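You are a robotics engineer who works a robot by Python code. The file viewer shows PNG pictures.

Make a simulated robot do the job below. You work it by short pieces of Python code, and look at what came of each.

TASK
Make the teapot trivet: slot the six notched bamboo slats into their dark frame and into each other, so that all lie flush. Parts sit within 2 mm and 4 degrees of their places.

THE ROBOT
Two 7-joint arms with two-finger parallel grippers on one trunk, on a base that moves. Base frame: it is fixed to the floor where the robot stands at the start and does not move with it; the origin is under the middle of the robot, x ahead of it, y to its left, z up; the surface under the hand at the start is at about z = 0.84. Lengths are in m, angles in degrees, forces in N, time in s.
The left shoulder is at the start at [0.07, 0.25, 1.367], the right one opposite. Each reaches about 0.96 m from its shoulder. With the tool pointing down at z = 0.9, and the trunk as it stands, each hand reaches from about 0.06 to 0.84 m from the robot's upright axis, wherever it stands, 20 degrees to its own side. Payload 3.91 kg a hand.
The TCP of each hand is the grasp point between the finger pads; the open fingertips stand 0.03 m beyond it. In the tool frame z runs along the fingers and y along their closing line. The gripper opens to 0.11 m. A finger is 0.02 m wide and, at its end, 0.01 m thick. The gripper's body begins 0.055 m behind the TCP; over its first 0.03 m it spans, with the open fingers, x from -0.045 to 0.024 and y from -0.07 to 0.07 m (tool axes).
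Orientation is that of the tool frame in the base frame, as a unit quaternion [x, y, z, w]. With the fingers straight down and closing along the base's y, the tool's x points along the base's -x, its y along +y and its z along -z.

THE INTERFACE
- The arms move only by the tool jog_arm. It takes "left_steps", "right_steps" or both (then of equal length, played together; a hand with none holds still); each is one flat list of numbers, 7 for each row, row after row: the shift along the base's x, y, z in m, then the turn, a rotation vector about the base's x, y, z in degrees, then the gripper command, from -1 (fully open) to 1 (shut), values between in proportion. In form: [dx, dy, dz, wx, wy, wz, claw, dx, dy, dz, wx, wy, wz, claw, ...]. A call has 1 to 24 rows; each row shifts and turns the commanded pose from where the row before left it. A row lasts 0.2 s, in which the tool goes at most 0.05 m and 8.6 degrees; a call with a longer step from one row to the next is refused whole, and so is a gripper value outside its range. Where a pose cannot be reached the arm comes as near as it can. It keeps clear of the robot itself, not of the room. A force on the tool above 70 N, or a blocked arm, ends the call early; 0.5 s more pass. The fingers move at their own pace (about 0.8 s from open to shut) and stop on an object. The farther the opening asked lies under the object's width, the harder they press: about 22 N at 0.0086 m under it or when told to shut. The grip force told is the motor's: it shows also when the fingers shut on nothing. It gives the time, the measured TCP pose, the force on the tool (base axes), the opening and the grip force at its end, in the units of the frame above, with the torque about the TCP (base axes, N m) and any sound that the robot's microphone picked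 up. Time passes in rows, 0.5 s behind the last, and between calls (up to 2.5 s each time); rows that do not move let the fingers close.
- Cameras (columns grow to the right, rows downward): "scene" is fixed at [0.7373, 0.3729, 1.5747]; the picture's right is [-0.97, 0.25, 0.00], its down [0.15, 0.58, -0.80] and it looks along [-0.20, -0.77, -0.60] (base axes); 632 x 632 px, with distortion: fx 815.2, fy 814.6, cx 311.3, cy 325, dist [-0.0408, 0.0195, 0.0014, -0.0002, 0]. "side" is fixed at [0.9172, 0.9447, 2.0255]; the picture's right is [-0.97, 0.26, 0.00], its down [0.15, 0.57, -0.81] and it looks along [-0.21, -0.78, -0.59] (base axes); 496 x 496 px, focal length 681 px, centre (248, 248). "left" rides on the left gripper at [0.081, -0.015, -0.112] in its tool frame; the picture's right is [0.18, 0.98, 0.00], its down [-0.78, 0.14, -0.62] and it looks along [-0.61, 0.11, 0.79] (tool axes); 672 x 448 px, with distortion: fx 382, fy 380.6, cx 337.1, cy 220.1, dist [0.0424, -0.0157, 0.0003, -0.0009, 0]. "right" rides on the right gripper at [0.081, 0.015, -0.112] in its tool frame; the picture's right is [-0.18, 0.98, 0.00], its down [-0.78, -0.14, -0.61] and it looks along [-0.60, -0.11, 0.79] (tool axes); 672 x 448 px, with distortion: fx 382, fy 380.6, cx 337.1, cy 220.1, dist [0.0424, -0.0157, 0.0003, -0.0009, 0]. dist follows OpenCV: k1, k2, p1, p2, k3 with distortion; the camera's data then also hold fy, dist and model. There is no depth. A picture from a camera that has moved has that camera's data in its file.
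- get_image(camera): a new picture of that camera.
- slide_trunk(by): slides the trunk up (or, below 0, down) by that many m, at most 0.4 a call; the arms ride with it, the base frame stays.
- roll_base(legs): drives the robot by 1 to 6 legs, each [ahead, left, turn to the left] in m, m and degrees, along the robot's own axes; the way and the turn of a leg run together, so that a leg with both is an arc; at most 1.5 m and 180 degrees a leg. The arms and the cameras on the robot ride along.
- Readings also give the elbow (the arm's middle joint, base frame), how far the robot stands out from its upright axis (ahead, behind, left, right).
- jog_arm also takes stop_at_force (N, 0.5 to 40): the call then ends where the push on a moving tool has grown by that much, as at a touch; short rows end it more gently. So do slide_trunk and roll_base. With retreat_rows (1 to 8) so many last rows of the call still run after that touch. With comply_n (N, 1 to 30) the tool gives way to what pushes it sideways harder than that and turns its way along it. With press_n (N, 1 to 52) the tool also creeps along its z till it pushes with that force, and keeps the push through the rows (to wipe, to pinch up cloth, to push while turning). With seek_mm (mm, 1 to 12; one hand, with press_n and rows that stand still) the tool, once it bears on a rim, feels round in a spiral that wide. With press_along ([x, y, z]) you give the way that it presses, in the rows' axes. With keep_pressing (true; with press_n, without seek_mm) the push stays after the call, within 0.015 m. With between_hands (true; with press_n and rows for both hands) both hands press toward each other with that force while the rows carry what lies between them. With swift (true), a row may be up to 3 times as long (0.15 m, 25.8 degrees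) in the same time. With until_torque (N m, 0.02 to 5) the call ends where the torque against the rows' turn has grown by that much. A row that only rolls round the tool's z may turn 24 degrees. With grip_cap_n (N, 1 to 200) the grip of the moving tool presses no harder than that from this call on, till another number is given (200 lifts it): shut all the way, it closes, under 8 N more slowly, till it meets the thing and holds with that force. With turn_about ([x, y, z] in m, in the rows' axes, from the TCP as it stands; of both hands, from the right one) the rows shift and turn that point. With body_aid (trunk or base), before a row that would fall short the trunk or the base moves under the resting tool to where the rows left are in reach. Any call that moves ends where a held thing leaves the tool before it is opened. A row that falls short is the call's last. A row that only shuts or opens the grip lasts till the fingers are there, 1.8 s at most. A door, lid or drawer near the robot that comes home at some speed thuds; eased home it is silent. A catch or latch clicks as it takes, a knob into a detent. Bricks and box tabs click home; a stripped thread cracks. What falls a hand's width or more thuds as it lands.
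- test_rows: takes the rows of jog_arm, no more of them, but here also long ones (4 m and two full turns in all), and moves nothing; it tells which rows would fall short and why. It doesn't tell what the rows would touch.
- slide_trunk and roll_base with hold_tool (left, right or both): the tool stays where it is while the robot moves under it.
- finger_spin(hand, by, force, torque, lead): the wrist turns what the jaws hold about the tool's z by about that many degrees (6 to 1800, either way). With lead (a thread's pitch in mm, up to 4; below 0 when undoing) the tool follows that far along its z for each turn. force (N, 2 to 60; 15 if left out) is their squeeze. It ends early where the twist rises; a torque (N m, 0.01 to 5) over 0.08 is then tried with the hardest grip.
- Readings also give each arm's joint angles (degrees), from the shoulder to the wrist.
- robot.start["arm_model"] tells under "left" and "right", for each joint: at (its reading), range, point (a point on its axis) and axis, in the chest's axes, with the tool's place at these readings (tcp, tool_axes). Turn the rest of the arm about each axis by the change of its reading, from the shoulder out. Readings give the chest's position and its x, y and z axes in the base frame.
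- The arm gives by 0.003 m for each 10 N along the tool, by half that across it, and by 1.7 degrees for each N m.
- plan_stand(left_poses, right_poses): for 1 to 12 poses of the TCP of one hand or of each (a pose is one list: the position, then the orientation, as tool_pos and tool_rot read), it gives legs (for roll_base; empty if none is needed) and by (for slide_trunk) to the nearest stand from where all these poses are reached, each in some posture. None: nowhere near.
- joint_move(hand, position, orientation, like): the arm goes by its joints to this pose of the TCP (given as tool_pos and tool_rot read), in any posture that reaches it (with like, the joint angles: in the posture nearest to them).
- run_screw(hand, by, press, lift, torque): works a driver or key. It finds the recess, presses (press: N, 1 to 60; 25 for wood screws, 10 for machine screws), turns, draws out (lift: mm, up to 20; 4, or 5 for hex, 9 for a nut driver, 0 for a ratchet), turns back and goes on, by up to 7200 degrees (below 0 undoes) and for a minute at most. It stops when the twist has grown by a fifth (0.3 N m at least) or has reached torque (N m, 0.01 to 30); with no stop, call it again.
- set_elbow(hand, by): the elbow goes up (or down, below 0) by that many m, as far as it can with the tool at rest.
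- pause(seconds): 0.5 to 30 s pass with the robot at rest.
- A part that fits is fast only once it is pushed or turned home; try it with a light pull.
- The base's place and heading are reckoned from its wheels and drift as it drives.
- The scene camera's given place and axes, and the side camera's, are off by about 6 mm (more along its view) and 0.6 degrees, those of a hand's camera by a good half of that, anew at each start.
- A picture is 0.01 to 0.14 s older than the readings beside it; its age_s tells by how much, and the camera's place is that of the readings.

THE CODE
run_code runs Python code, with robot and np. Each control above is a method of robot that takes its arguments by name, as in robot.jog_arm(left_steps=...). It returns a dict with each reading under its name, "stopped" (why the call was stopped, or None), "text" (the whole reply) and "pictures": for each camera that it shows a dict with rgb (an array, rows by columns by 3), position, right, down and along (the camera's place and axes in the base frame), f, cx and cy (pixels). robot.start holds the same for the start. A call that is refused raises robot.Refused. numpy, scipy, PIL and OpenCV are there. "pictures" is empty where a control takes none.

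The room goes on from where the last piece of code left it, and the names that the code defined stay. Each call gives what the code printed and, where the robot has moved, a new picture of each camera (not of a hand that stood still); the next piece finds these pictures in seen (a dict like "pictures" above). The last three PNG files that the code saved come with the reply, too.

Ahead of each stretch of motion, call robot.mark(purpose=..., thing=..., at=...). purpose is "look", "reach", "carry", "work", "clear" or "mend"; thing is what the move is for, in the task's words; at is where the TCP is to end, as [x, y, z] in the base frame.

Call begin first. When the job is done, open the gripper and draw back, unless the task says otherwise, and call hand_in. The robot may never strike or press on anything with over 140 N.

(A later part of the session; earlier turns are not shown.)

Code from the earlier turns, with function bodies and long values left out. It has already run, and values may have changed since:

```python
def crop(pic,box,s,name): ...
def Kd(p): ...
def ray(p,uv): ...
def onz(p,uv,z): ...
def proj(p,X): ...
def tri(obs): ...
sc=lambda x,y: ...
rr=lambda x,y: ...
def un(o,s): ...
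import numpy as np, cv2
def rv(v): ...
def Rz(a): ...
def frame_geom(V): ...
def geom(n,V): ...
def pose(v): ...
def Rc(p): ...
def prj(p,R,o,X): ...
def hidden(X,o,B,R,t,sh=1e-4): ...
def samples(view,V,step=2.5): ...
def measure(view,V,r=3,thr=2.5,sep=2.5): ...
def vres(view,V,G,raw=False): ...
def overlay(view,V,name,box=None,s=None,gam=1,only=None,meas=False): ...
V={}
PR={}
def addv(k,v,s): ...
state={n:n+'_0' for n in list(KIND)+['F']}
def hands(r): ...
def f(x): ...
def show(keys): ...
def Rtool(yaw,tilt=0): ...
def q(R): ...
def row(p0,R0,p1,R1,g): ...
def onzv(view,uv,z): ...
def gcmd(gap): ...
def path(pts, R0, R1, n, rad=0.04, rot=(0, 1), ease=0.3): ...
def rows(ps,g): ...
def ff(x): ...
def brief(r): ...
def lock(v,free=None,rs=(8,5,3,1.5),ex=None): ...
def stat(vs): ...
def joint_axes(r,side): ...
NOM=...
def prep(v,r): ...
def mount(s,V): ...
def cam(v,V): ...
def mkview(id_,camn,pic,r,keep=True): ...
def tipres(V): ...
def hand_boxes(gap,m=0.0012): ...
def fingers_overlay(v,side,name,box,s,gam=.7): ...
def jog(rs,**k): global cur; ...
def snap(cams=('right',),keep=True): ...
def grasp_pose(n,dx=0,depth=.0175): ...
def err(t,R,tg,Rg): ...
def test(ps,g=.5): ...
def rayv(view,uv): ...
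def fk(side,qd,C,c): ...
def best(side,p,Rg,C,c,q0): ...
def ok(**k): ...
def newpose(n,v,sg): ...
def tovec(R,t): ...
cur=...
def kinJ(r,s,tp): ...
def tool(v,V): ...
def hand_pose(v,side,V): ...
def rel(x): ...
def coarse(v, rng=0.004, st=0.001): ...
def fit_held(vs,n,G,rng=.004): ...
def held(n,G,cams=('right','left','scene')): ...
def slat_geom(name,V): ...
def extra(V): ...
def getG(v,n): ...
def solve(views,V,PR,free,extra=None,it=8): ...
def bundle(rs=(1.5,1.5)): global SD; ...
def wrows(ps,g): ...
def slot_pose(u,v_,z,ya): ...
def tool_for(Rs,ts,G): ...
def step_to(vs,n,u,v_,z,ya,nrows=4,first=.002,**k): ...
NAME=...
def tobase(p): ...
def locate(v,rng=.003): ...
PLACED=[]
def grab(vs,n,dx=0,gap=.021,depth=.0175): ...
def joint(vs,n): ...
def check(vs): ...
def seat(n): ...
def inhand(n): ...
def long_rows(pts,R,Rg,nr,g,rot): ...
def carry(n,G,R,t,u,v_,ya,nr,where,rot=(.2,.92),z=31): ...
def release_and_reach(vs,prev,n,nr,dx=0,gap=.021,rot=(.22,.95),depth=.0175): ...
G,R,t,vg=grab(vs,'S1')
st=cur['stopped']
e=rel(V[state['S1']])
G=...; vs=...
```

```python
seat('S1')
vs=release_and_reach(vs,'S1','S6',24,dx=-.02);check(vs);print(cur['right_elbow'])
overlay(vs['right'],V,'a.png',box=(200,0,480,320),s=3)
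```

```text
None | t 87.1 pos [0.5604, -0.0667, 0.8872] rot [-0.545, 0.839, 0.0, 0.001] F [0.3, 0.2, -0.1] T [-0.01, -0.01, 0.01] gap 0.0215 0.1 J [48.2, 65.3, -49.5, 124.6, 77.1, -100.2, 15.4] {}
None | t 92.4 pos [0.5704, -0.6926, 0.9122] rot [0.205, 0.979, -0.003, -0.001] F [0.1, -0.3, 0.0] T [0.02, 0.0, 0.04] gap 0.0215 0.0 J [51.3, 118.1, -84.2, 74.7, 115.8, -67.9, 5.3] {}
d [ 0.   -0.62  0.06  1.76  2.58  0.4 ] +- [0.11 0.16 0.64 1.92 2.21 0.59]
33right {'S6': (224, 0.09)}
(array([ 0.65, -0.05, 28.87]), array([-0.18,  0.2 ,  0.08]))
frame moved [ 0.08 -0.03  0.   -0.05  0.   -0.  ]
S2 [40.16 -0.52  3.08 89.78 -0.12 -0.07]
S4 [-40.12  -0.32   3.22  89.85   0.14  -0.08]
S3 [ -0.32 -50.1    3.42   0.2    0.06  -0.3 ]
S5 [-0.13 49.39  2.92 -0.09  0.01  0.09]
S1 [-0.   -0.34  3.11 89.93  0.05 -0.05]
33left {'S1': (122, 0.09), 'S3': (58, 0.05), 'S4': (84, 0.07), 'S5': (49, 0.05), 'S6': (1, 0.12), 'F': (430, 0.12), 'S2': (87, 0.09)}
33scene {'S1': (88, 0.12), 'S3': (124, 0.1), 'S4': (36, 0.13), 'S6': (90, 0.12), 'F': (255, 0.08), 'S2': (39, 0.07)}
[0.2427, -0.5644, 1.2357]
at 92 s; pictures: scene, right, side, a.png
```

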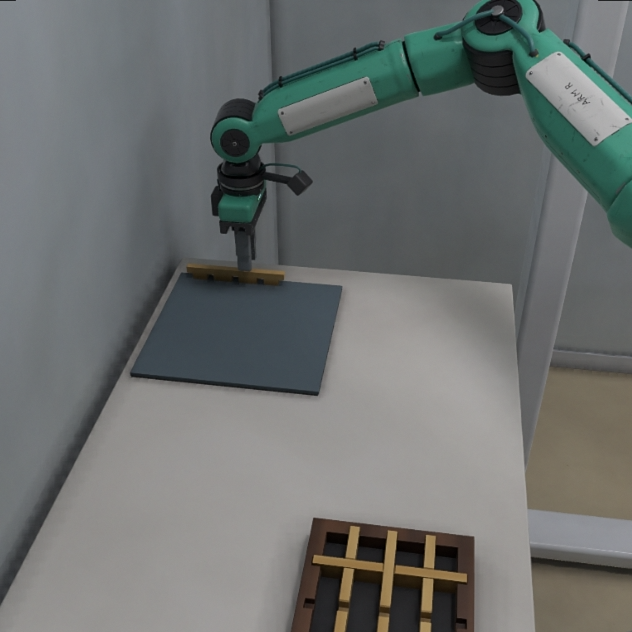

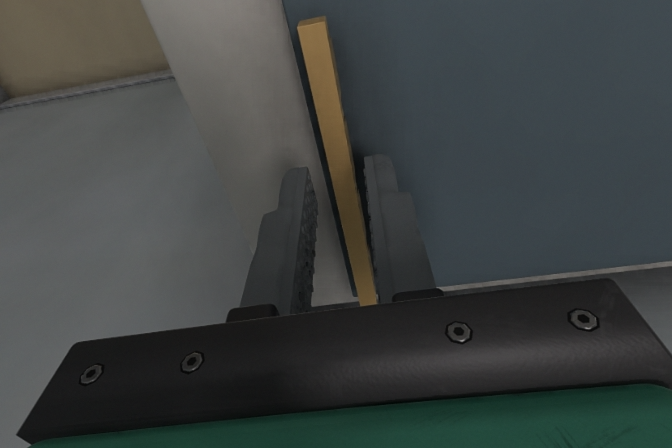

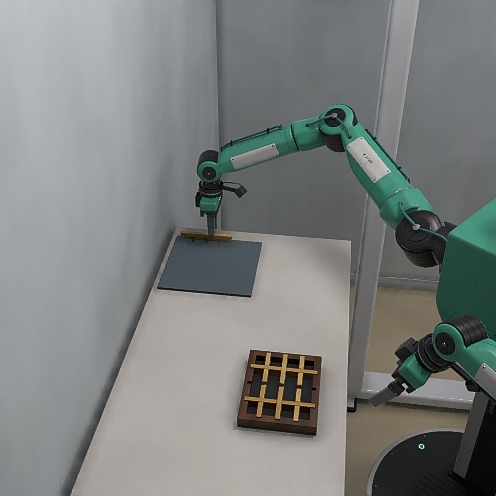

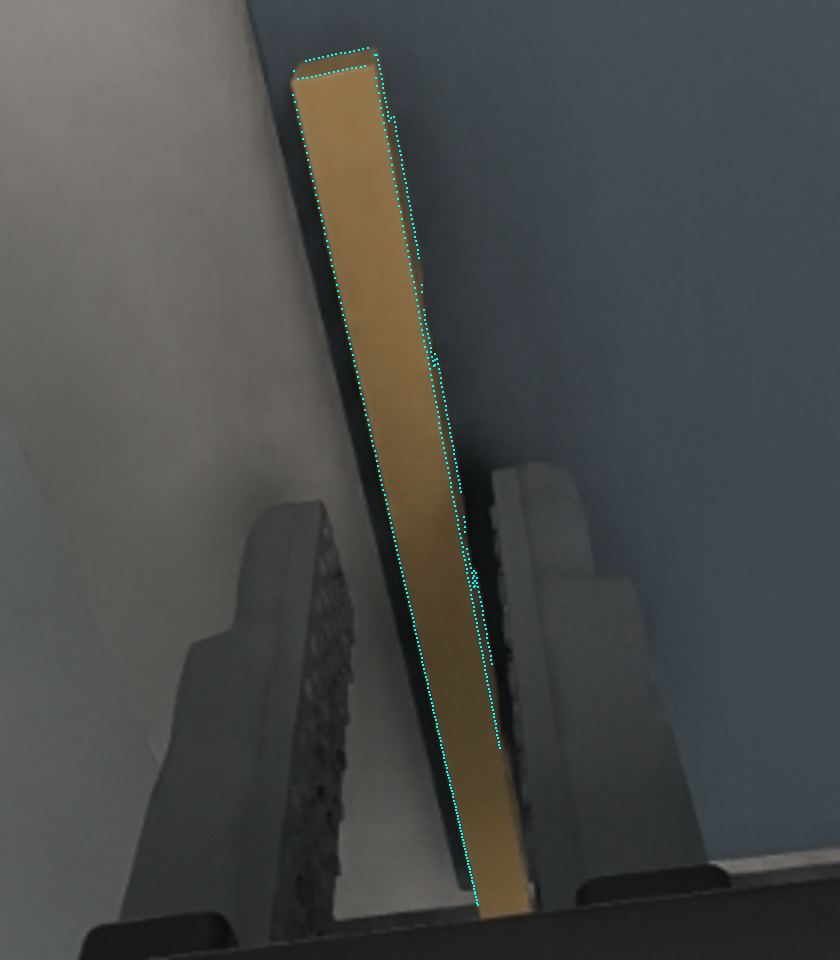

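```python
G,R,t,vg=grab(vs,'S6',dx=-.02)
assert abs(G[1][0]+.02)<.003 and abs(G[1][2]-.0125)<.003
vs,x0=carry('S6',G,R,t,0,-.2,0,24,'across the three long slats into the middle slots');joint(vs,'S6');print(cur['right_elbow'])
overlay(vs['left'],V,'b.png',only=('F','S6'),gam=.6);overlay(vs['right'],V,'a.png',box=(0,0,672,330),s=2,gam=.7)
```

```text
None | t 93.9 pos [0.5703, -0.6909, 0.8833] rot [0.204, 0.979, -0.002, 0.003] F [0.0, 0.0, 0.2] T [-0.02, -0.02, -0.03] gap 0.009 22.0 J [52.3, 116.6, -87.9, 74.6, 116.1, -64.2, 5.2] {}
moved [ 0.4778  1.756  -0.577   0.9778 -3.6992 -2.3476] +- [0.0623 0.0918 0.3833 0.8886 1.4826 1.7584]
34right {'S6': (124, 0.12)}
in hand [-19.9571  -0.2136  13.4763] [-0.1175  0.2967 -0.1089]
None | t 99.1 pos [0.5413, -0.0597, 0.9147] rot [0.204, 0.979, 0.004, 0.0] F [-0.4, -0.7, 0.3] T [0.0, -0.04, -0.01] gap 0.009 22.1 J [53.4, 65.2, -51.2, 127.9, 80.9, -102.2, 109.4] {}
right d [-0.51  0.34 -0.12  0.93 -0.56 -1.55]
left d [ 0.07  0.24 -0.06  0.64  0.78  0.5 ]
seen-predicted [-0.19  0.13  0.78  1.73  3.9   1.2 ] +- [0.03 0.06 0.11 0.9  1.76 1.53]
35right {'S1': (266, 0.51), 'S3': (167, 0.28), 'S4': (453, 0.1), 'S5': (191, 0.17), 'S6': (129, 0.08), 'F': (889, 0.14), 'S2': (145, 0.22)}
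35left {'S1': (109, 0.19), 'S3': (34, 0.13), 'S4': (95, 0.08), 'S5': (49, 0.08), 'S6': (40, 0.11), 'F': (382, 0.13), 'S2': (56, 0.14)}
35scene {'S1': (3, 0.22), 'S3': (19, 0.11), 'S6': (35, 0.1), 'F': (86, 0.11), 'S2': (4, 0.03)}
pred [ 0.17 -1.47 30.58 -0.02  0.43  0.32] seen [-0.02 -1.34 31.35  0.08  0.65  0.39]
S2 [40.22 -0.45  3.05 89.77 -0.06 -0.07]
S4 [-39.82  -0.57   3.19  89.82  -0.    -0.13]
S3 [ -0.25 -50.41   3.08   0.04   0.05  -0.08]
S5 [ 0.13 49.56  3.25 -0.04  0.03 -0.09]
S1 [ 0.2  -0.26  3.06 89.87  0.08  0.03]
S6 [ 0.09 -1.44 31.17  0.06  0.71  0.38]
35right {'S1': (269, 0.09), 'S3': (156, 0.06), 'S4': (460, 0.08), 'S5': (204, 0.09), 'S6': (131, 0.08), 'F': (889, 0.14), 'S2': (147, 0.08)}
[0.4913, -0.4196, 1.0295]
at 99 s; pictures: scene, right, side, b.png, a.png
```

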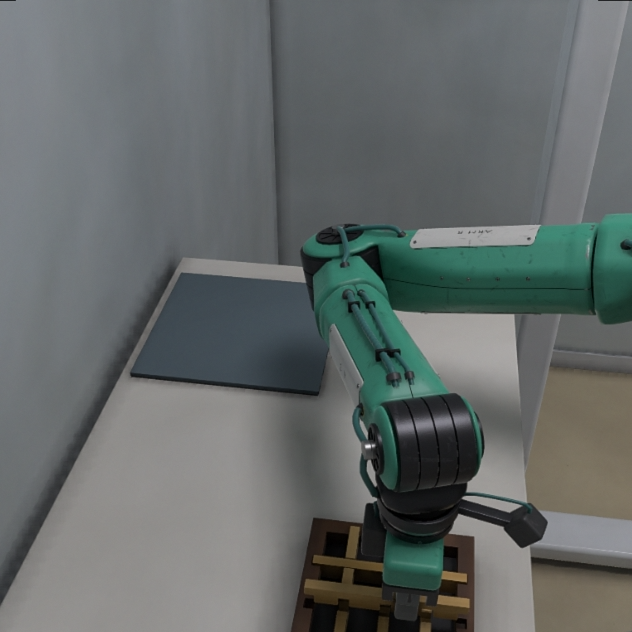

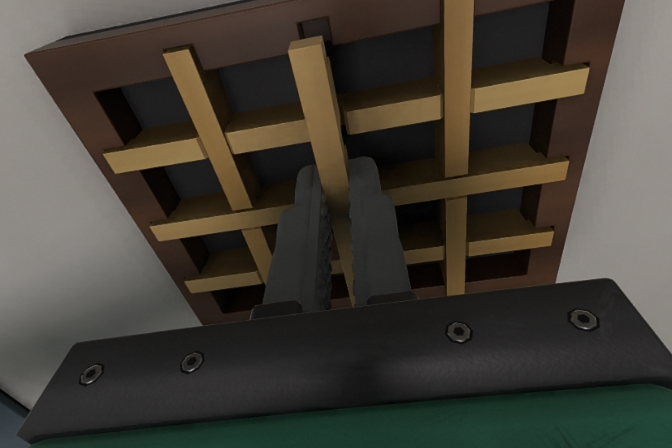

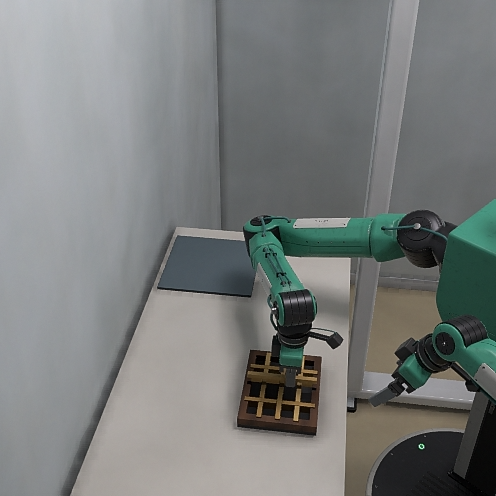

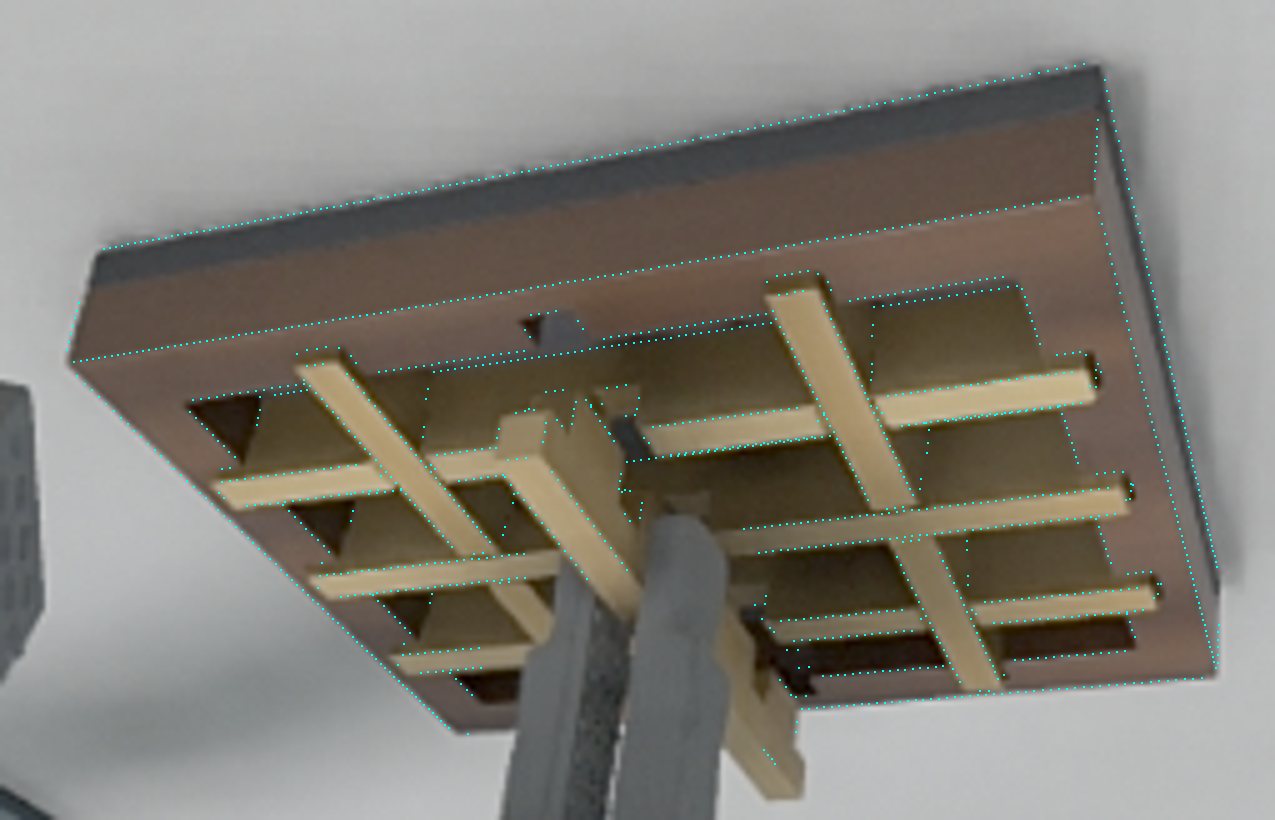

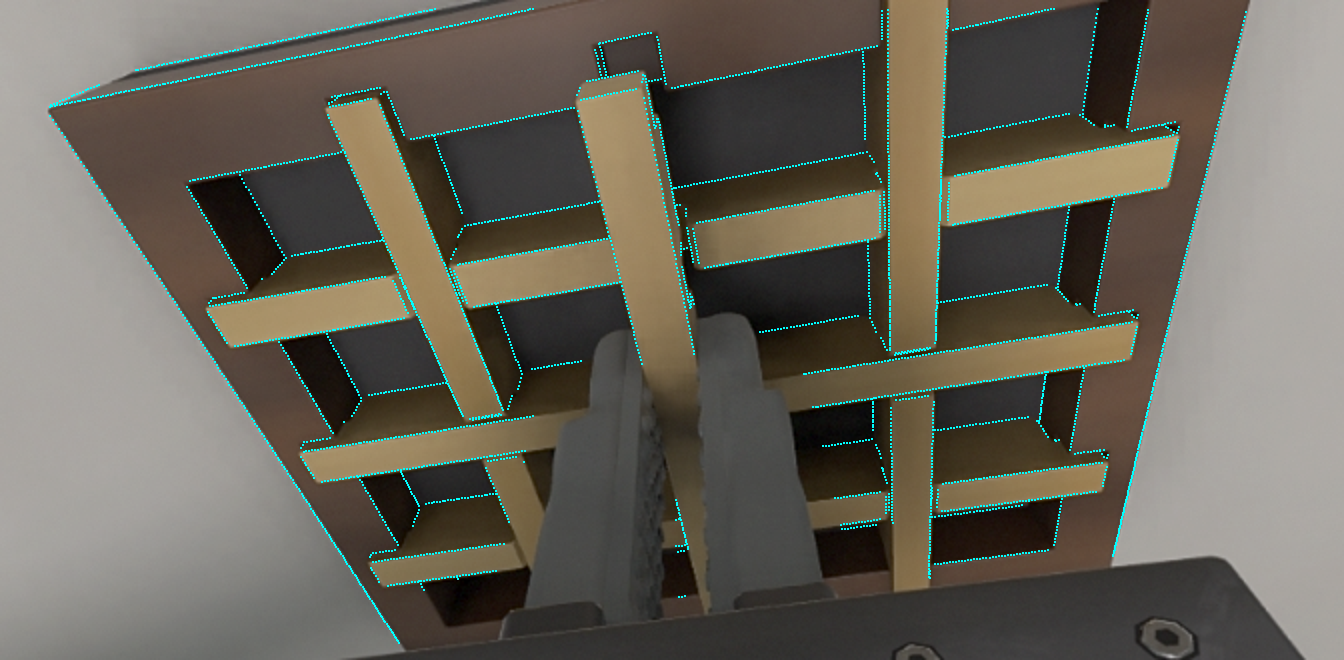

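```python
G=step_to(vs,'S6',0.15,-.5,16,0,stop_at_force=6);st=cur['stopped']
vs,x0=held('S6',G);joint(vs,'S6');e=rel(V[state['S6']])
if st is None and abs(e[0]-.15)<.9 and abs(e[1]+.25)<.9 and abs(e[3])<.4:
    G=step_to(vs,'S6',0.1,-.2,0.5,0,nrows=7,first=.001,stop_at_force=8)
    vs,x0=held('S6',G);joint(vs,'S6')
overlay(vs['left'],V,'b.png',only=('F','S6'),gam=.6)
```

```text
in hand [-19.8162  -0.1065  12.8763] [ 0.1316  0.3268 -0.0205]
None | t 100.3 pos [0.542, -0.0582, 0.9007] rot [0.205, 0.979, -0.006, 0.005] F [-0.1, 0.0, 0.6] T [0.01, 0.0, -0.03] gap 0.009 22.0 J [52.4, 64.5, -52.4, 127.5, 78.8, -102.0, 109.5] {}
right d [-0.52 -0.91  0.28  3.31  2.   -0.53]
left d [ 0.31  0.35  0.09  0.99  1.25 -0.22]
seen-predicted [-0.04  0.01  0.12 -0.25 -0.03  0.62] +- [0.03 0.06 0.12 0.96 1.8  1.69]
36right {'S1': (294, 0.09), 'S3': (172, 0.07), 'S4': (506, 0.09), 'S5': (204, 0.08), 'S6': (128, 0.09), 'F': (933, 0.16), 'S2': (128, 0.1)}
36left {'S1': (94, 0.11), 'S3': (34, 0.05), 'S4': (86, 0.08), 'S5': (50, 0.07), 'S6': (38, 0.1), 'F': (360, 0.13), 'S2': (56, 0.1)}
36scene {'S3': (21, 0.12), 'S6': (33, 0.11), 'F': (80, 0.13), 'S2': (1, 0.03)}
pred [-0.39 -0.62 16.86  0.06 -0.22 -0.16] seen [-0.43 -0.61 16.98  0.05 -0.23 -0.12]
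S2 [40.2  -0.57  3.03 89.89 -0.04 -0.16]
S4 [-39.82  -0.49   3.17  89.8   -0.01  -0.05]
S3 [ -0.27 -50.25   3.32   0.14   0.02  -0.19]
S5 [-0.05 49.55  3.36 -0.03  0.01 -0.11]
S1 [ 0.21 -0.23  3.04 89.85  0.07  0.07]
S6 [-0.45 -0.56 17.06  0.06 -0.26 -0.14]
36right {'S1': (301, 0.08), 'S3': (181, 0.05), 'S4': (500, 0.09), 'S5': (203, 0.08), 'S6': (127, 0.09), 'F': (932, 0.15), 'S2': (130, 0.09)}
in hand [-19.7609  -0.0772  12.6648] [ 0.1228  0.3364 -0.0246]
None | t 101.9 pos [0.5421, -0.058, 0.8859] rot [0.205, 0.979, -0.001, 0.004] F [-0.3, -0.7, 6.0] T [-0.03, 0.08, 0.05] gap 0.009 22.5 J [50.6, 64.9, -53.0, 127.3, 77.1, -99.8, 108.9] {}
right d [-0.14 -0.07  0.82  3.06  0.62 -1.44]
left d [0.22 0.28 0.18 1.48 0.71 0.27]
seen-predicted [-0.06 -0.04 -0.37 -0.62 -0.49  4.22] +- [0.05 0.07 0.15 1.13 1.92 2.23]
37right {'S1': (314, 0.13), 'S3': (188, 0.18), 'S4': (572, 0.34), 'S5': (221, 0.15), 'S6': (98, 0.07), 'F': (933, 0.25), 'S2': (80, 0.17)}
37left {'S1': (85, 0.11), 'S3': (36, 0.06), 'S4': (89, 0.16), 'S5': (50, 0.08), 'S6': (19, 0.11), 'F': (339, 0.16), 'S2': (24, 0.11)}
37scene {'S3': (20, 0.13), 'S6': (23, 0.08), 'F': (79, 0.14)}
pred [ 0.08 -0.65  3.27 -0.04  0.32 -0.05] seen [ 0.02 -0.69  2.9  -0.08  0.29  0.2 ]
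S2 [40.07 -0.01  2.97 89.81 -0.02  0.03]
S4 [-40.09  -0.21   3.2   89.92  -0.05  -0.04]
S3 [ -0.22 -50.26   3.29   0.13   0.02  -0.23]
S5 [-0.02 49.55  3.4  -0.06  0.01 -0.15]
S1 [-0.02 -0.13  3.11 89.99  0.04 -0.02]
S6 [-0.07 -0.5   3.1   0.02  0.21  0.  ]
37right {'S1': (307, 0.09), 'S3': (198, 0.06), 'S4': (561, 0.09), 'S5': (199, 0.07), 'S6': (106, 0.07), 'F': (937, 0.17), 'S2': (82, 0.11)}
at 102 s; pictures: scene, right, side, b.png
```

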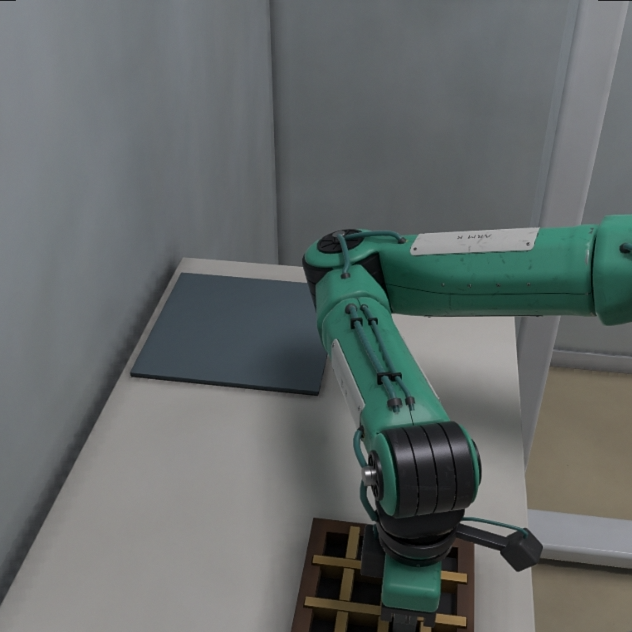

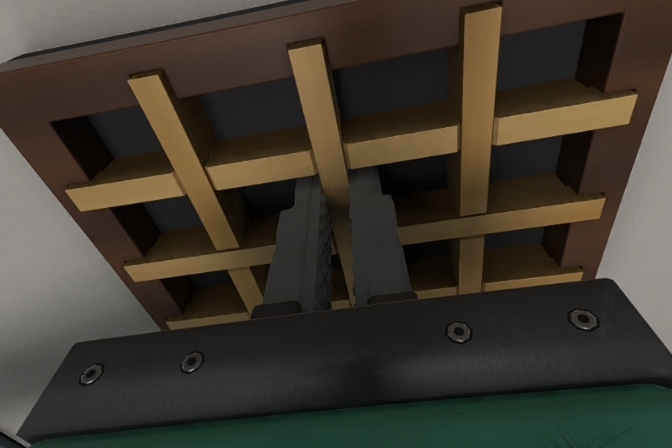

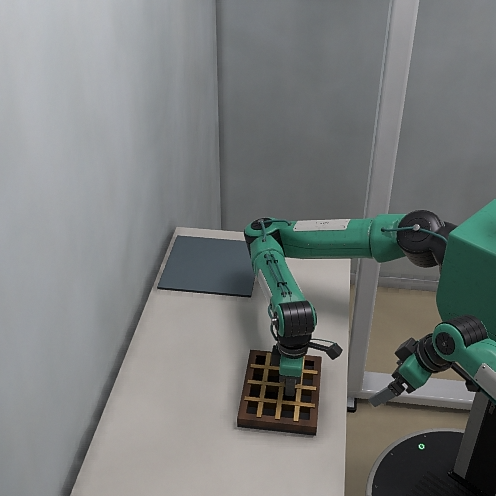

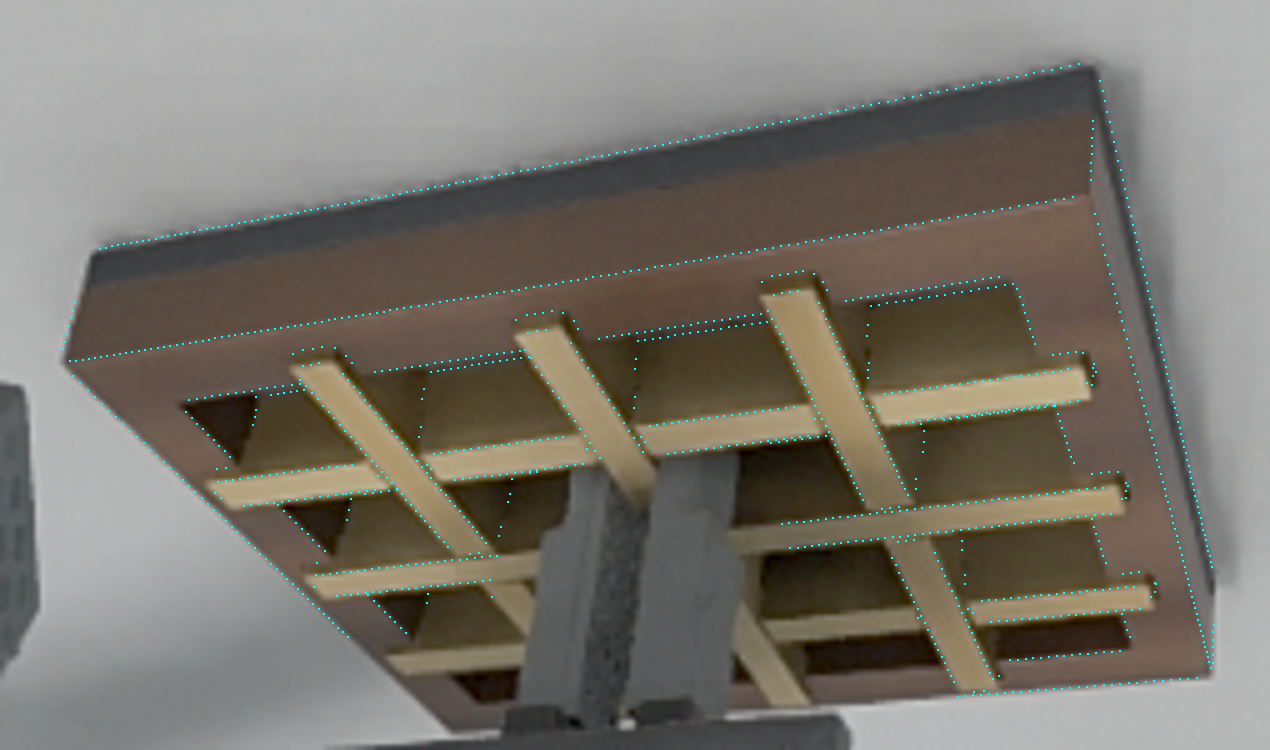

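```python
R,t=tool(vs['right'],V);RF,tF=pose(V['F_0']);tg=t+RF@[-.025,-.06,.17]
rs=wrows(path([t,t+[0,0,.08],tg],R,R,9,rad=.03,ease=.4),np.r_[np.ones(5)*gcmd(.021),-np.ones(4)]);ok(right_steps=rs)
robot.mark(purpose='clear',thing='finished trivet',at=tobase(tg))
jog([0,0,0,0,0,0,gcmd(.021)]+rs)
seat('S6')
vs=snap(('right','left','scene'));locate(vs['right']);locate(vs['left'])
for m in PLACED: PR[state[m]]=(V[state[m]].copy(),np.array([.003]*3+[.05]*3))
for r_ in(3,1.5,1.5):
    for v in vs.values(): measure(v,V,r=r_)
    solve(list(vs.values()),V,PR,['d_'+vs[s]['id'] for s in NOM]+[state[m] for m in PLACED])
for m in PLACED: print(m,rel(V[state[m]]))
stat(vs.values());print('slat height - frame depth',(V['H']-V['FH'])*1000)
g=lambda p:(255*(p['rgb']/255.)**.7).astype(np.uint8)
crop(g(vs['left']['pic']),(190,40,445,200),5,'b.png');crop(g(vs['right']['pic']),(220,0,600,260),4,'a.png');check(vs)
```

```text
None | t 104.9 pos [0.4962, -0.1034, 1.054] rot [0.204, 0.979, -0.003, 0.001] F [-0.8, -0.1, 0.8] T [-0.03, 0.0, 0.03] gap 0.1099 0.2 J [77.8, 72.6, -53.0, 133.9, 105.2, -110.9, 115.6] {}
d [-0.9  -0.18  0.19  1.04 -1.93 -0.93] +- [0.11 0.12 0.09 0.57 0.66 0.25]
38right {'S1': (220, 0.09), 'S3': (108, 0.15), 'S4': (234, 0.07), 'S5': (94, 0.06), 'S6': (135, 0.25), 'F': (510, 0.1), 'S2': (167, 0.1)}
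d [ 0.23  0.34 -0.09  0.62  0.75  0.11] +- [0.19 0.14 0.19 0.51 0.48 0.56]
38left {'S1': (115, 0.08), 'S3': (56, 0.05), 'S4': (78, 0.1), 'S5': (50, 0.09), 'S6': (62, 0.06), 'F': (423, 0.12), 'S2': (80, 0.1)}
S2 [39.95 -0.11  3.02 89.95 -0.87 -0.11]
S4 [-40.12  -0.07   3.09  89.86  -0.     0.02]
S3 [ -0.4  -50.22   3.29  -0.1   -0.14   0.03]
S5 [-0.48 49.63  3.39 -0.05 -0.09  0.02]
S1 [-0.08 -0.17  3.05 89.99  0.35 -0.04]
S6 [-0.06 -0.28  3.35 -0.01  0.3   0.  ]
38right {'S1': (216, 0.09), 'S3': (105, 0.09), 'S4': (234, 0.06), 'S5': (92, 0.06), 'S6': (127, 0.07), 'F': (509, 0.08), 'S2': (170, 0.07)}
38left {'S1': (114, 0.08), 'S3': (56, 0.05), 'S4': (76, 0.08), 'S5': (50, 0.06), 'S6': (63, 0.08), 'F': (423, 0.12), 'S2': (79, 0.1)}
38scene {'S1': (68, 0.12), 'S3': (117, 0.1), 'S4': (30, 0.11), 'S6': (126, 0.08), 'F': (221, 0.08), 'S2': (32, 0.07)}
slat height - frame depth [3.2099]
frame moved [ 0.1  -0.03  0.   -0.21 -0.   -0.  ]
S2 [39.93 -0.14  3.03 89.9  -0.11 -0.08]
S4 [-40.31   0.01   3.19  89.88   0.05  -0.01]
S3 [ -0.45 -50.43   3.04  -0.1   -0.01   0.08]
S5 [-0.58 49.63  3.38 -0.06  0.05  0.06]
S1 [-0.26 -0.04  3.13 90.01  0.13 -0.07]
S6 [-0.12 -0.71  2.71 -0.19  0.06  0.37]
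38left {'S1': (114, 0.08), 'S3': (55, 0.05), 'S4': (75, 0.08), 'S5': (50, 0.06), 'S6': (61, 0.06), 'F': (422, 0.13), 'S2': (79, 0.1)}
38scene {'S1': (68, 0.14), 'S3': (117, 0.11), 'S4': (29, 0.07), 'S6': (126, 0.08), 'F': (222, 0.08), 'S2': (32, 0.05)}
at 105 s; pictures: scene, right, side, b.png, a.png
```

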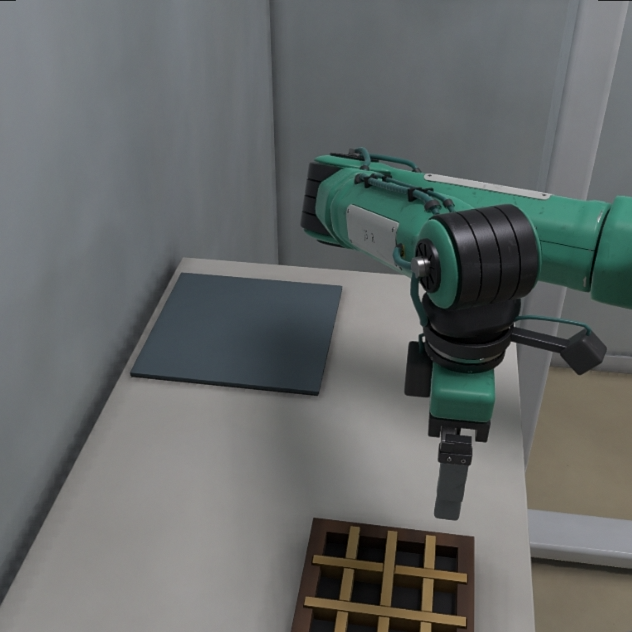

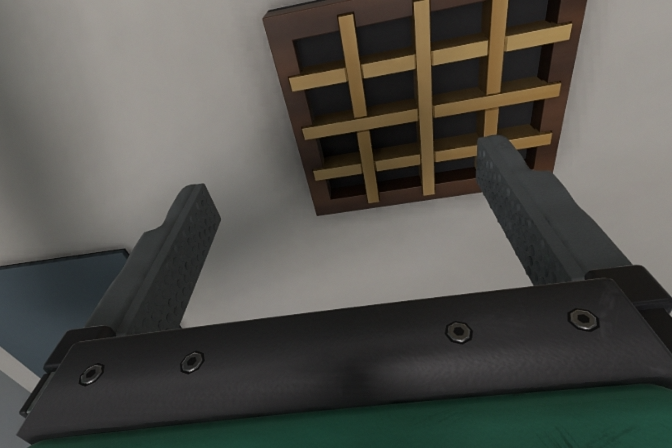

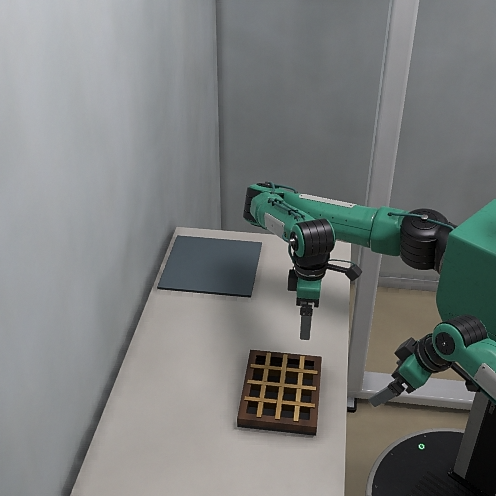

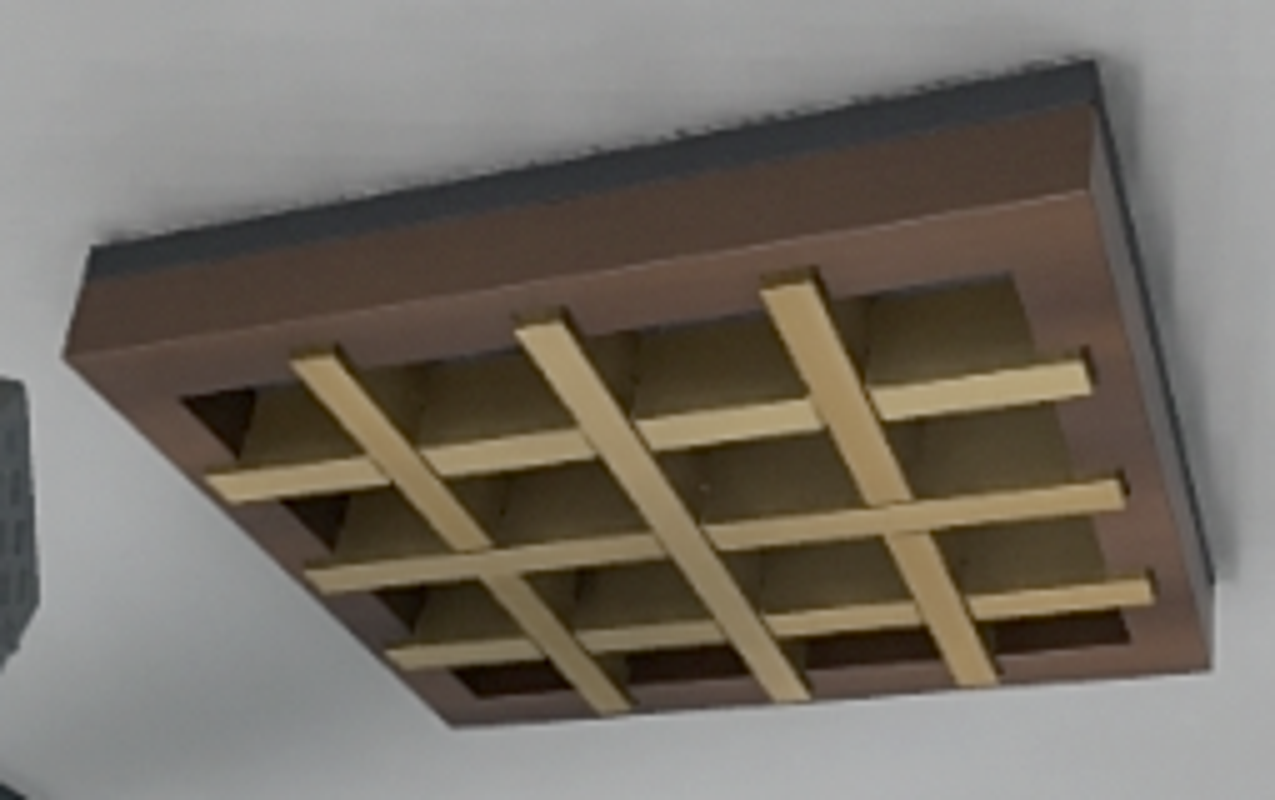

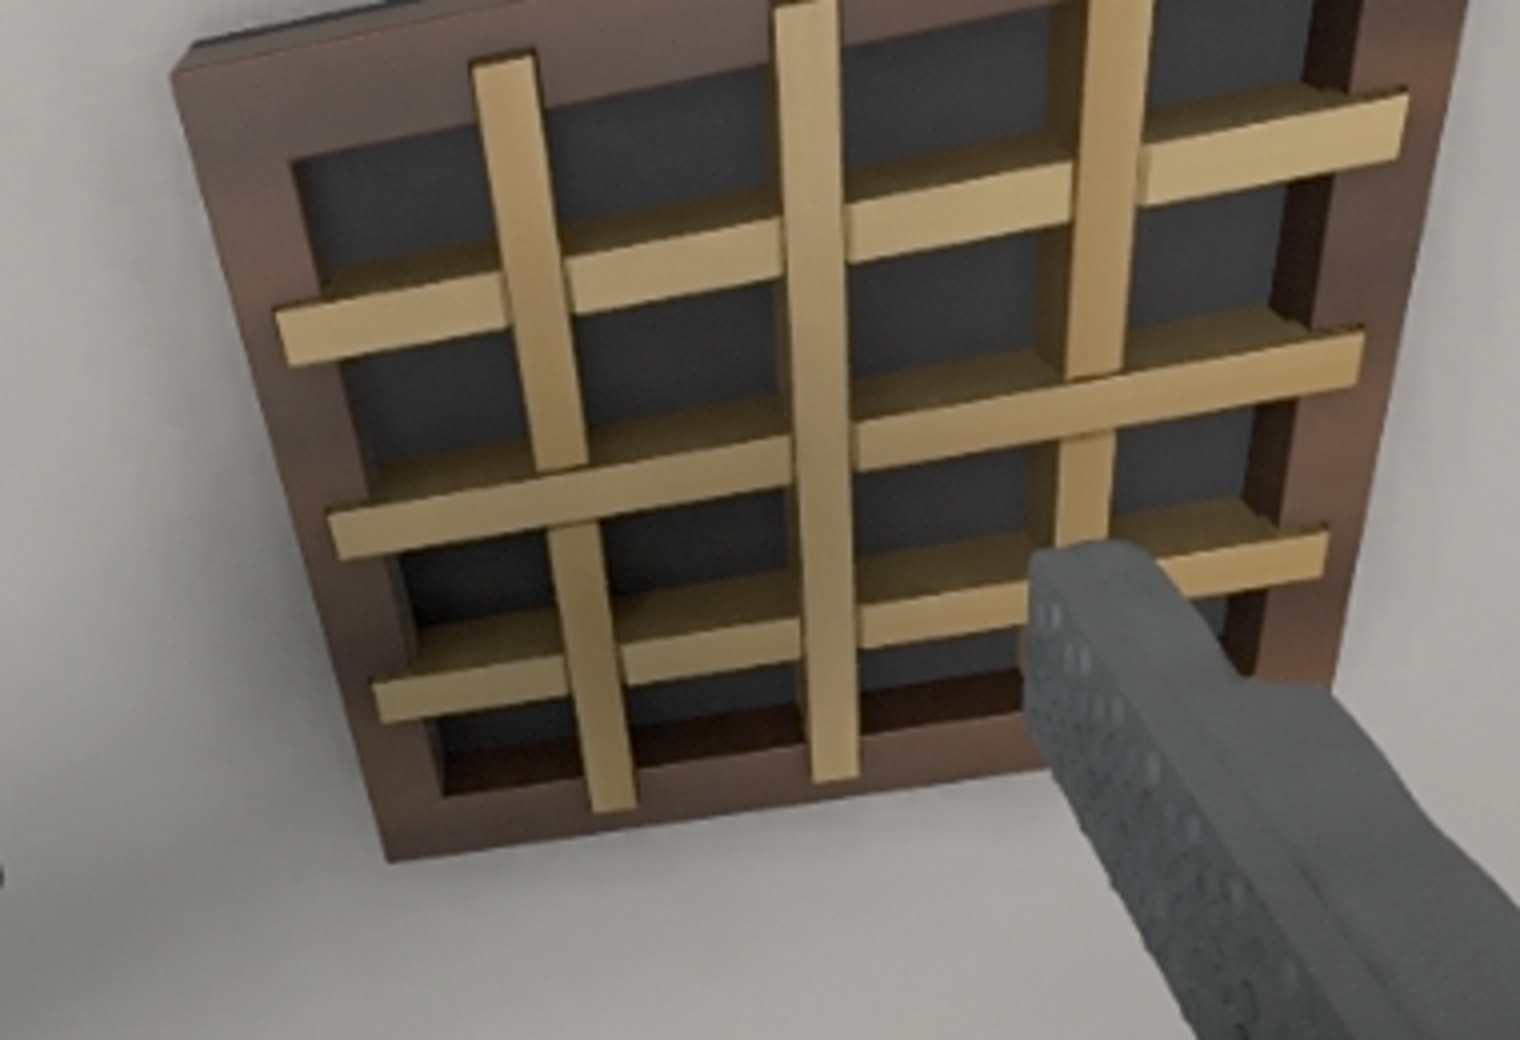

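Request:
hand_in()

```text
Handed in.
```

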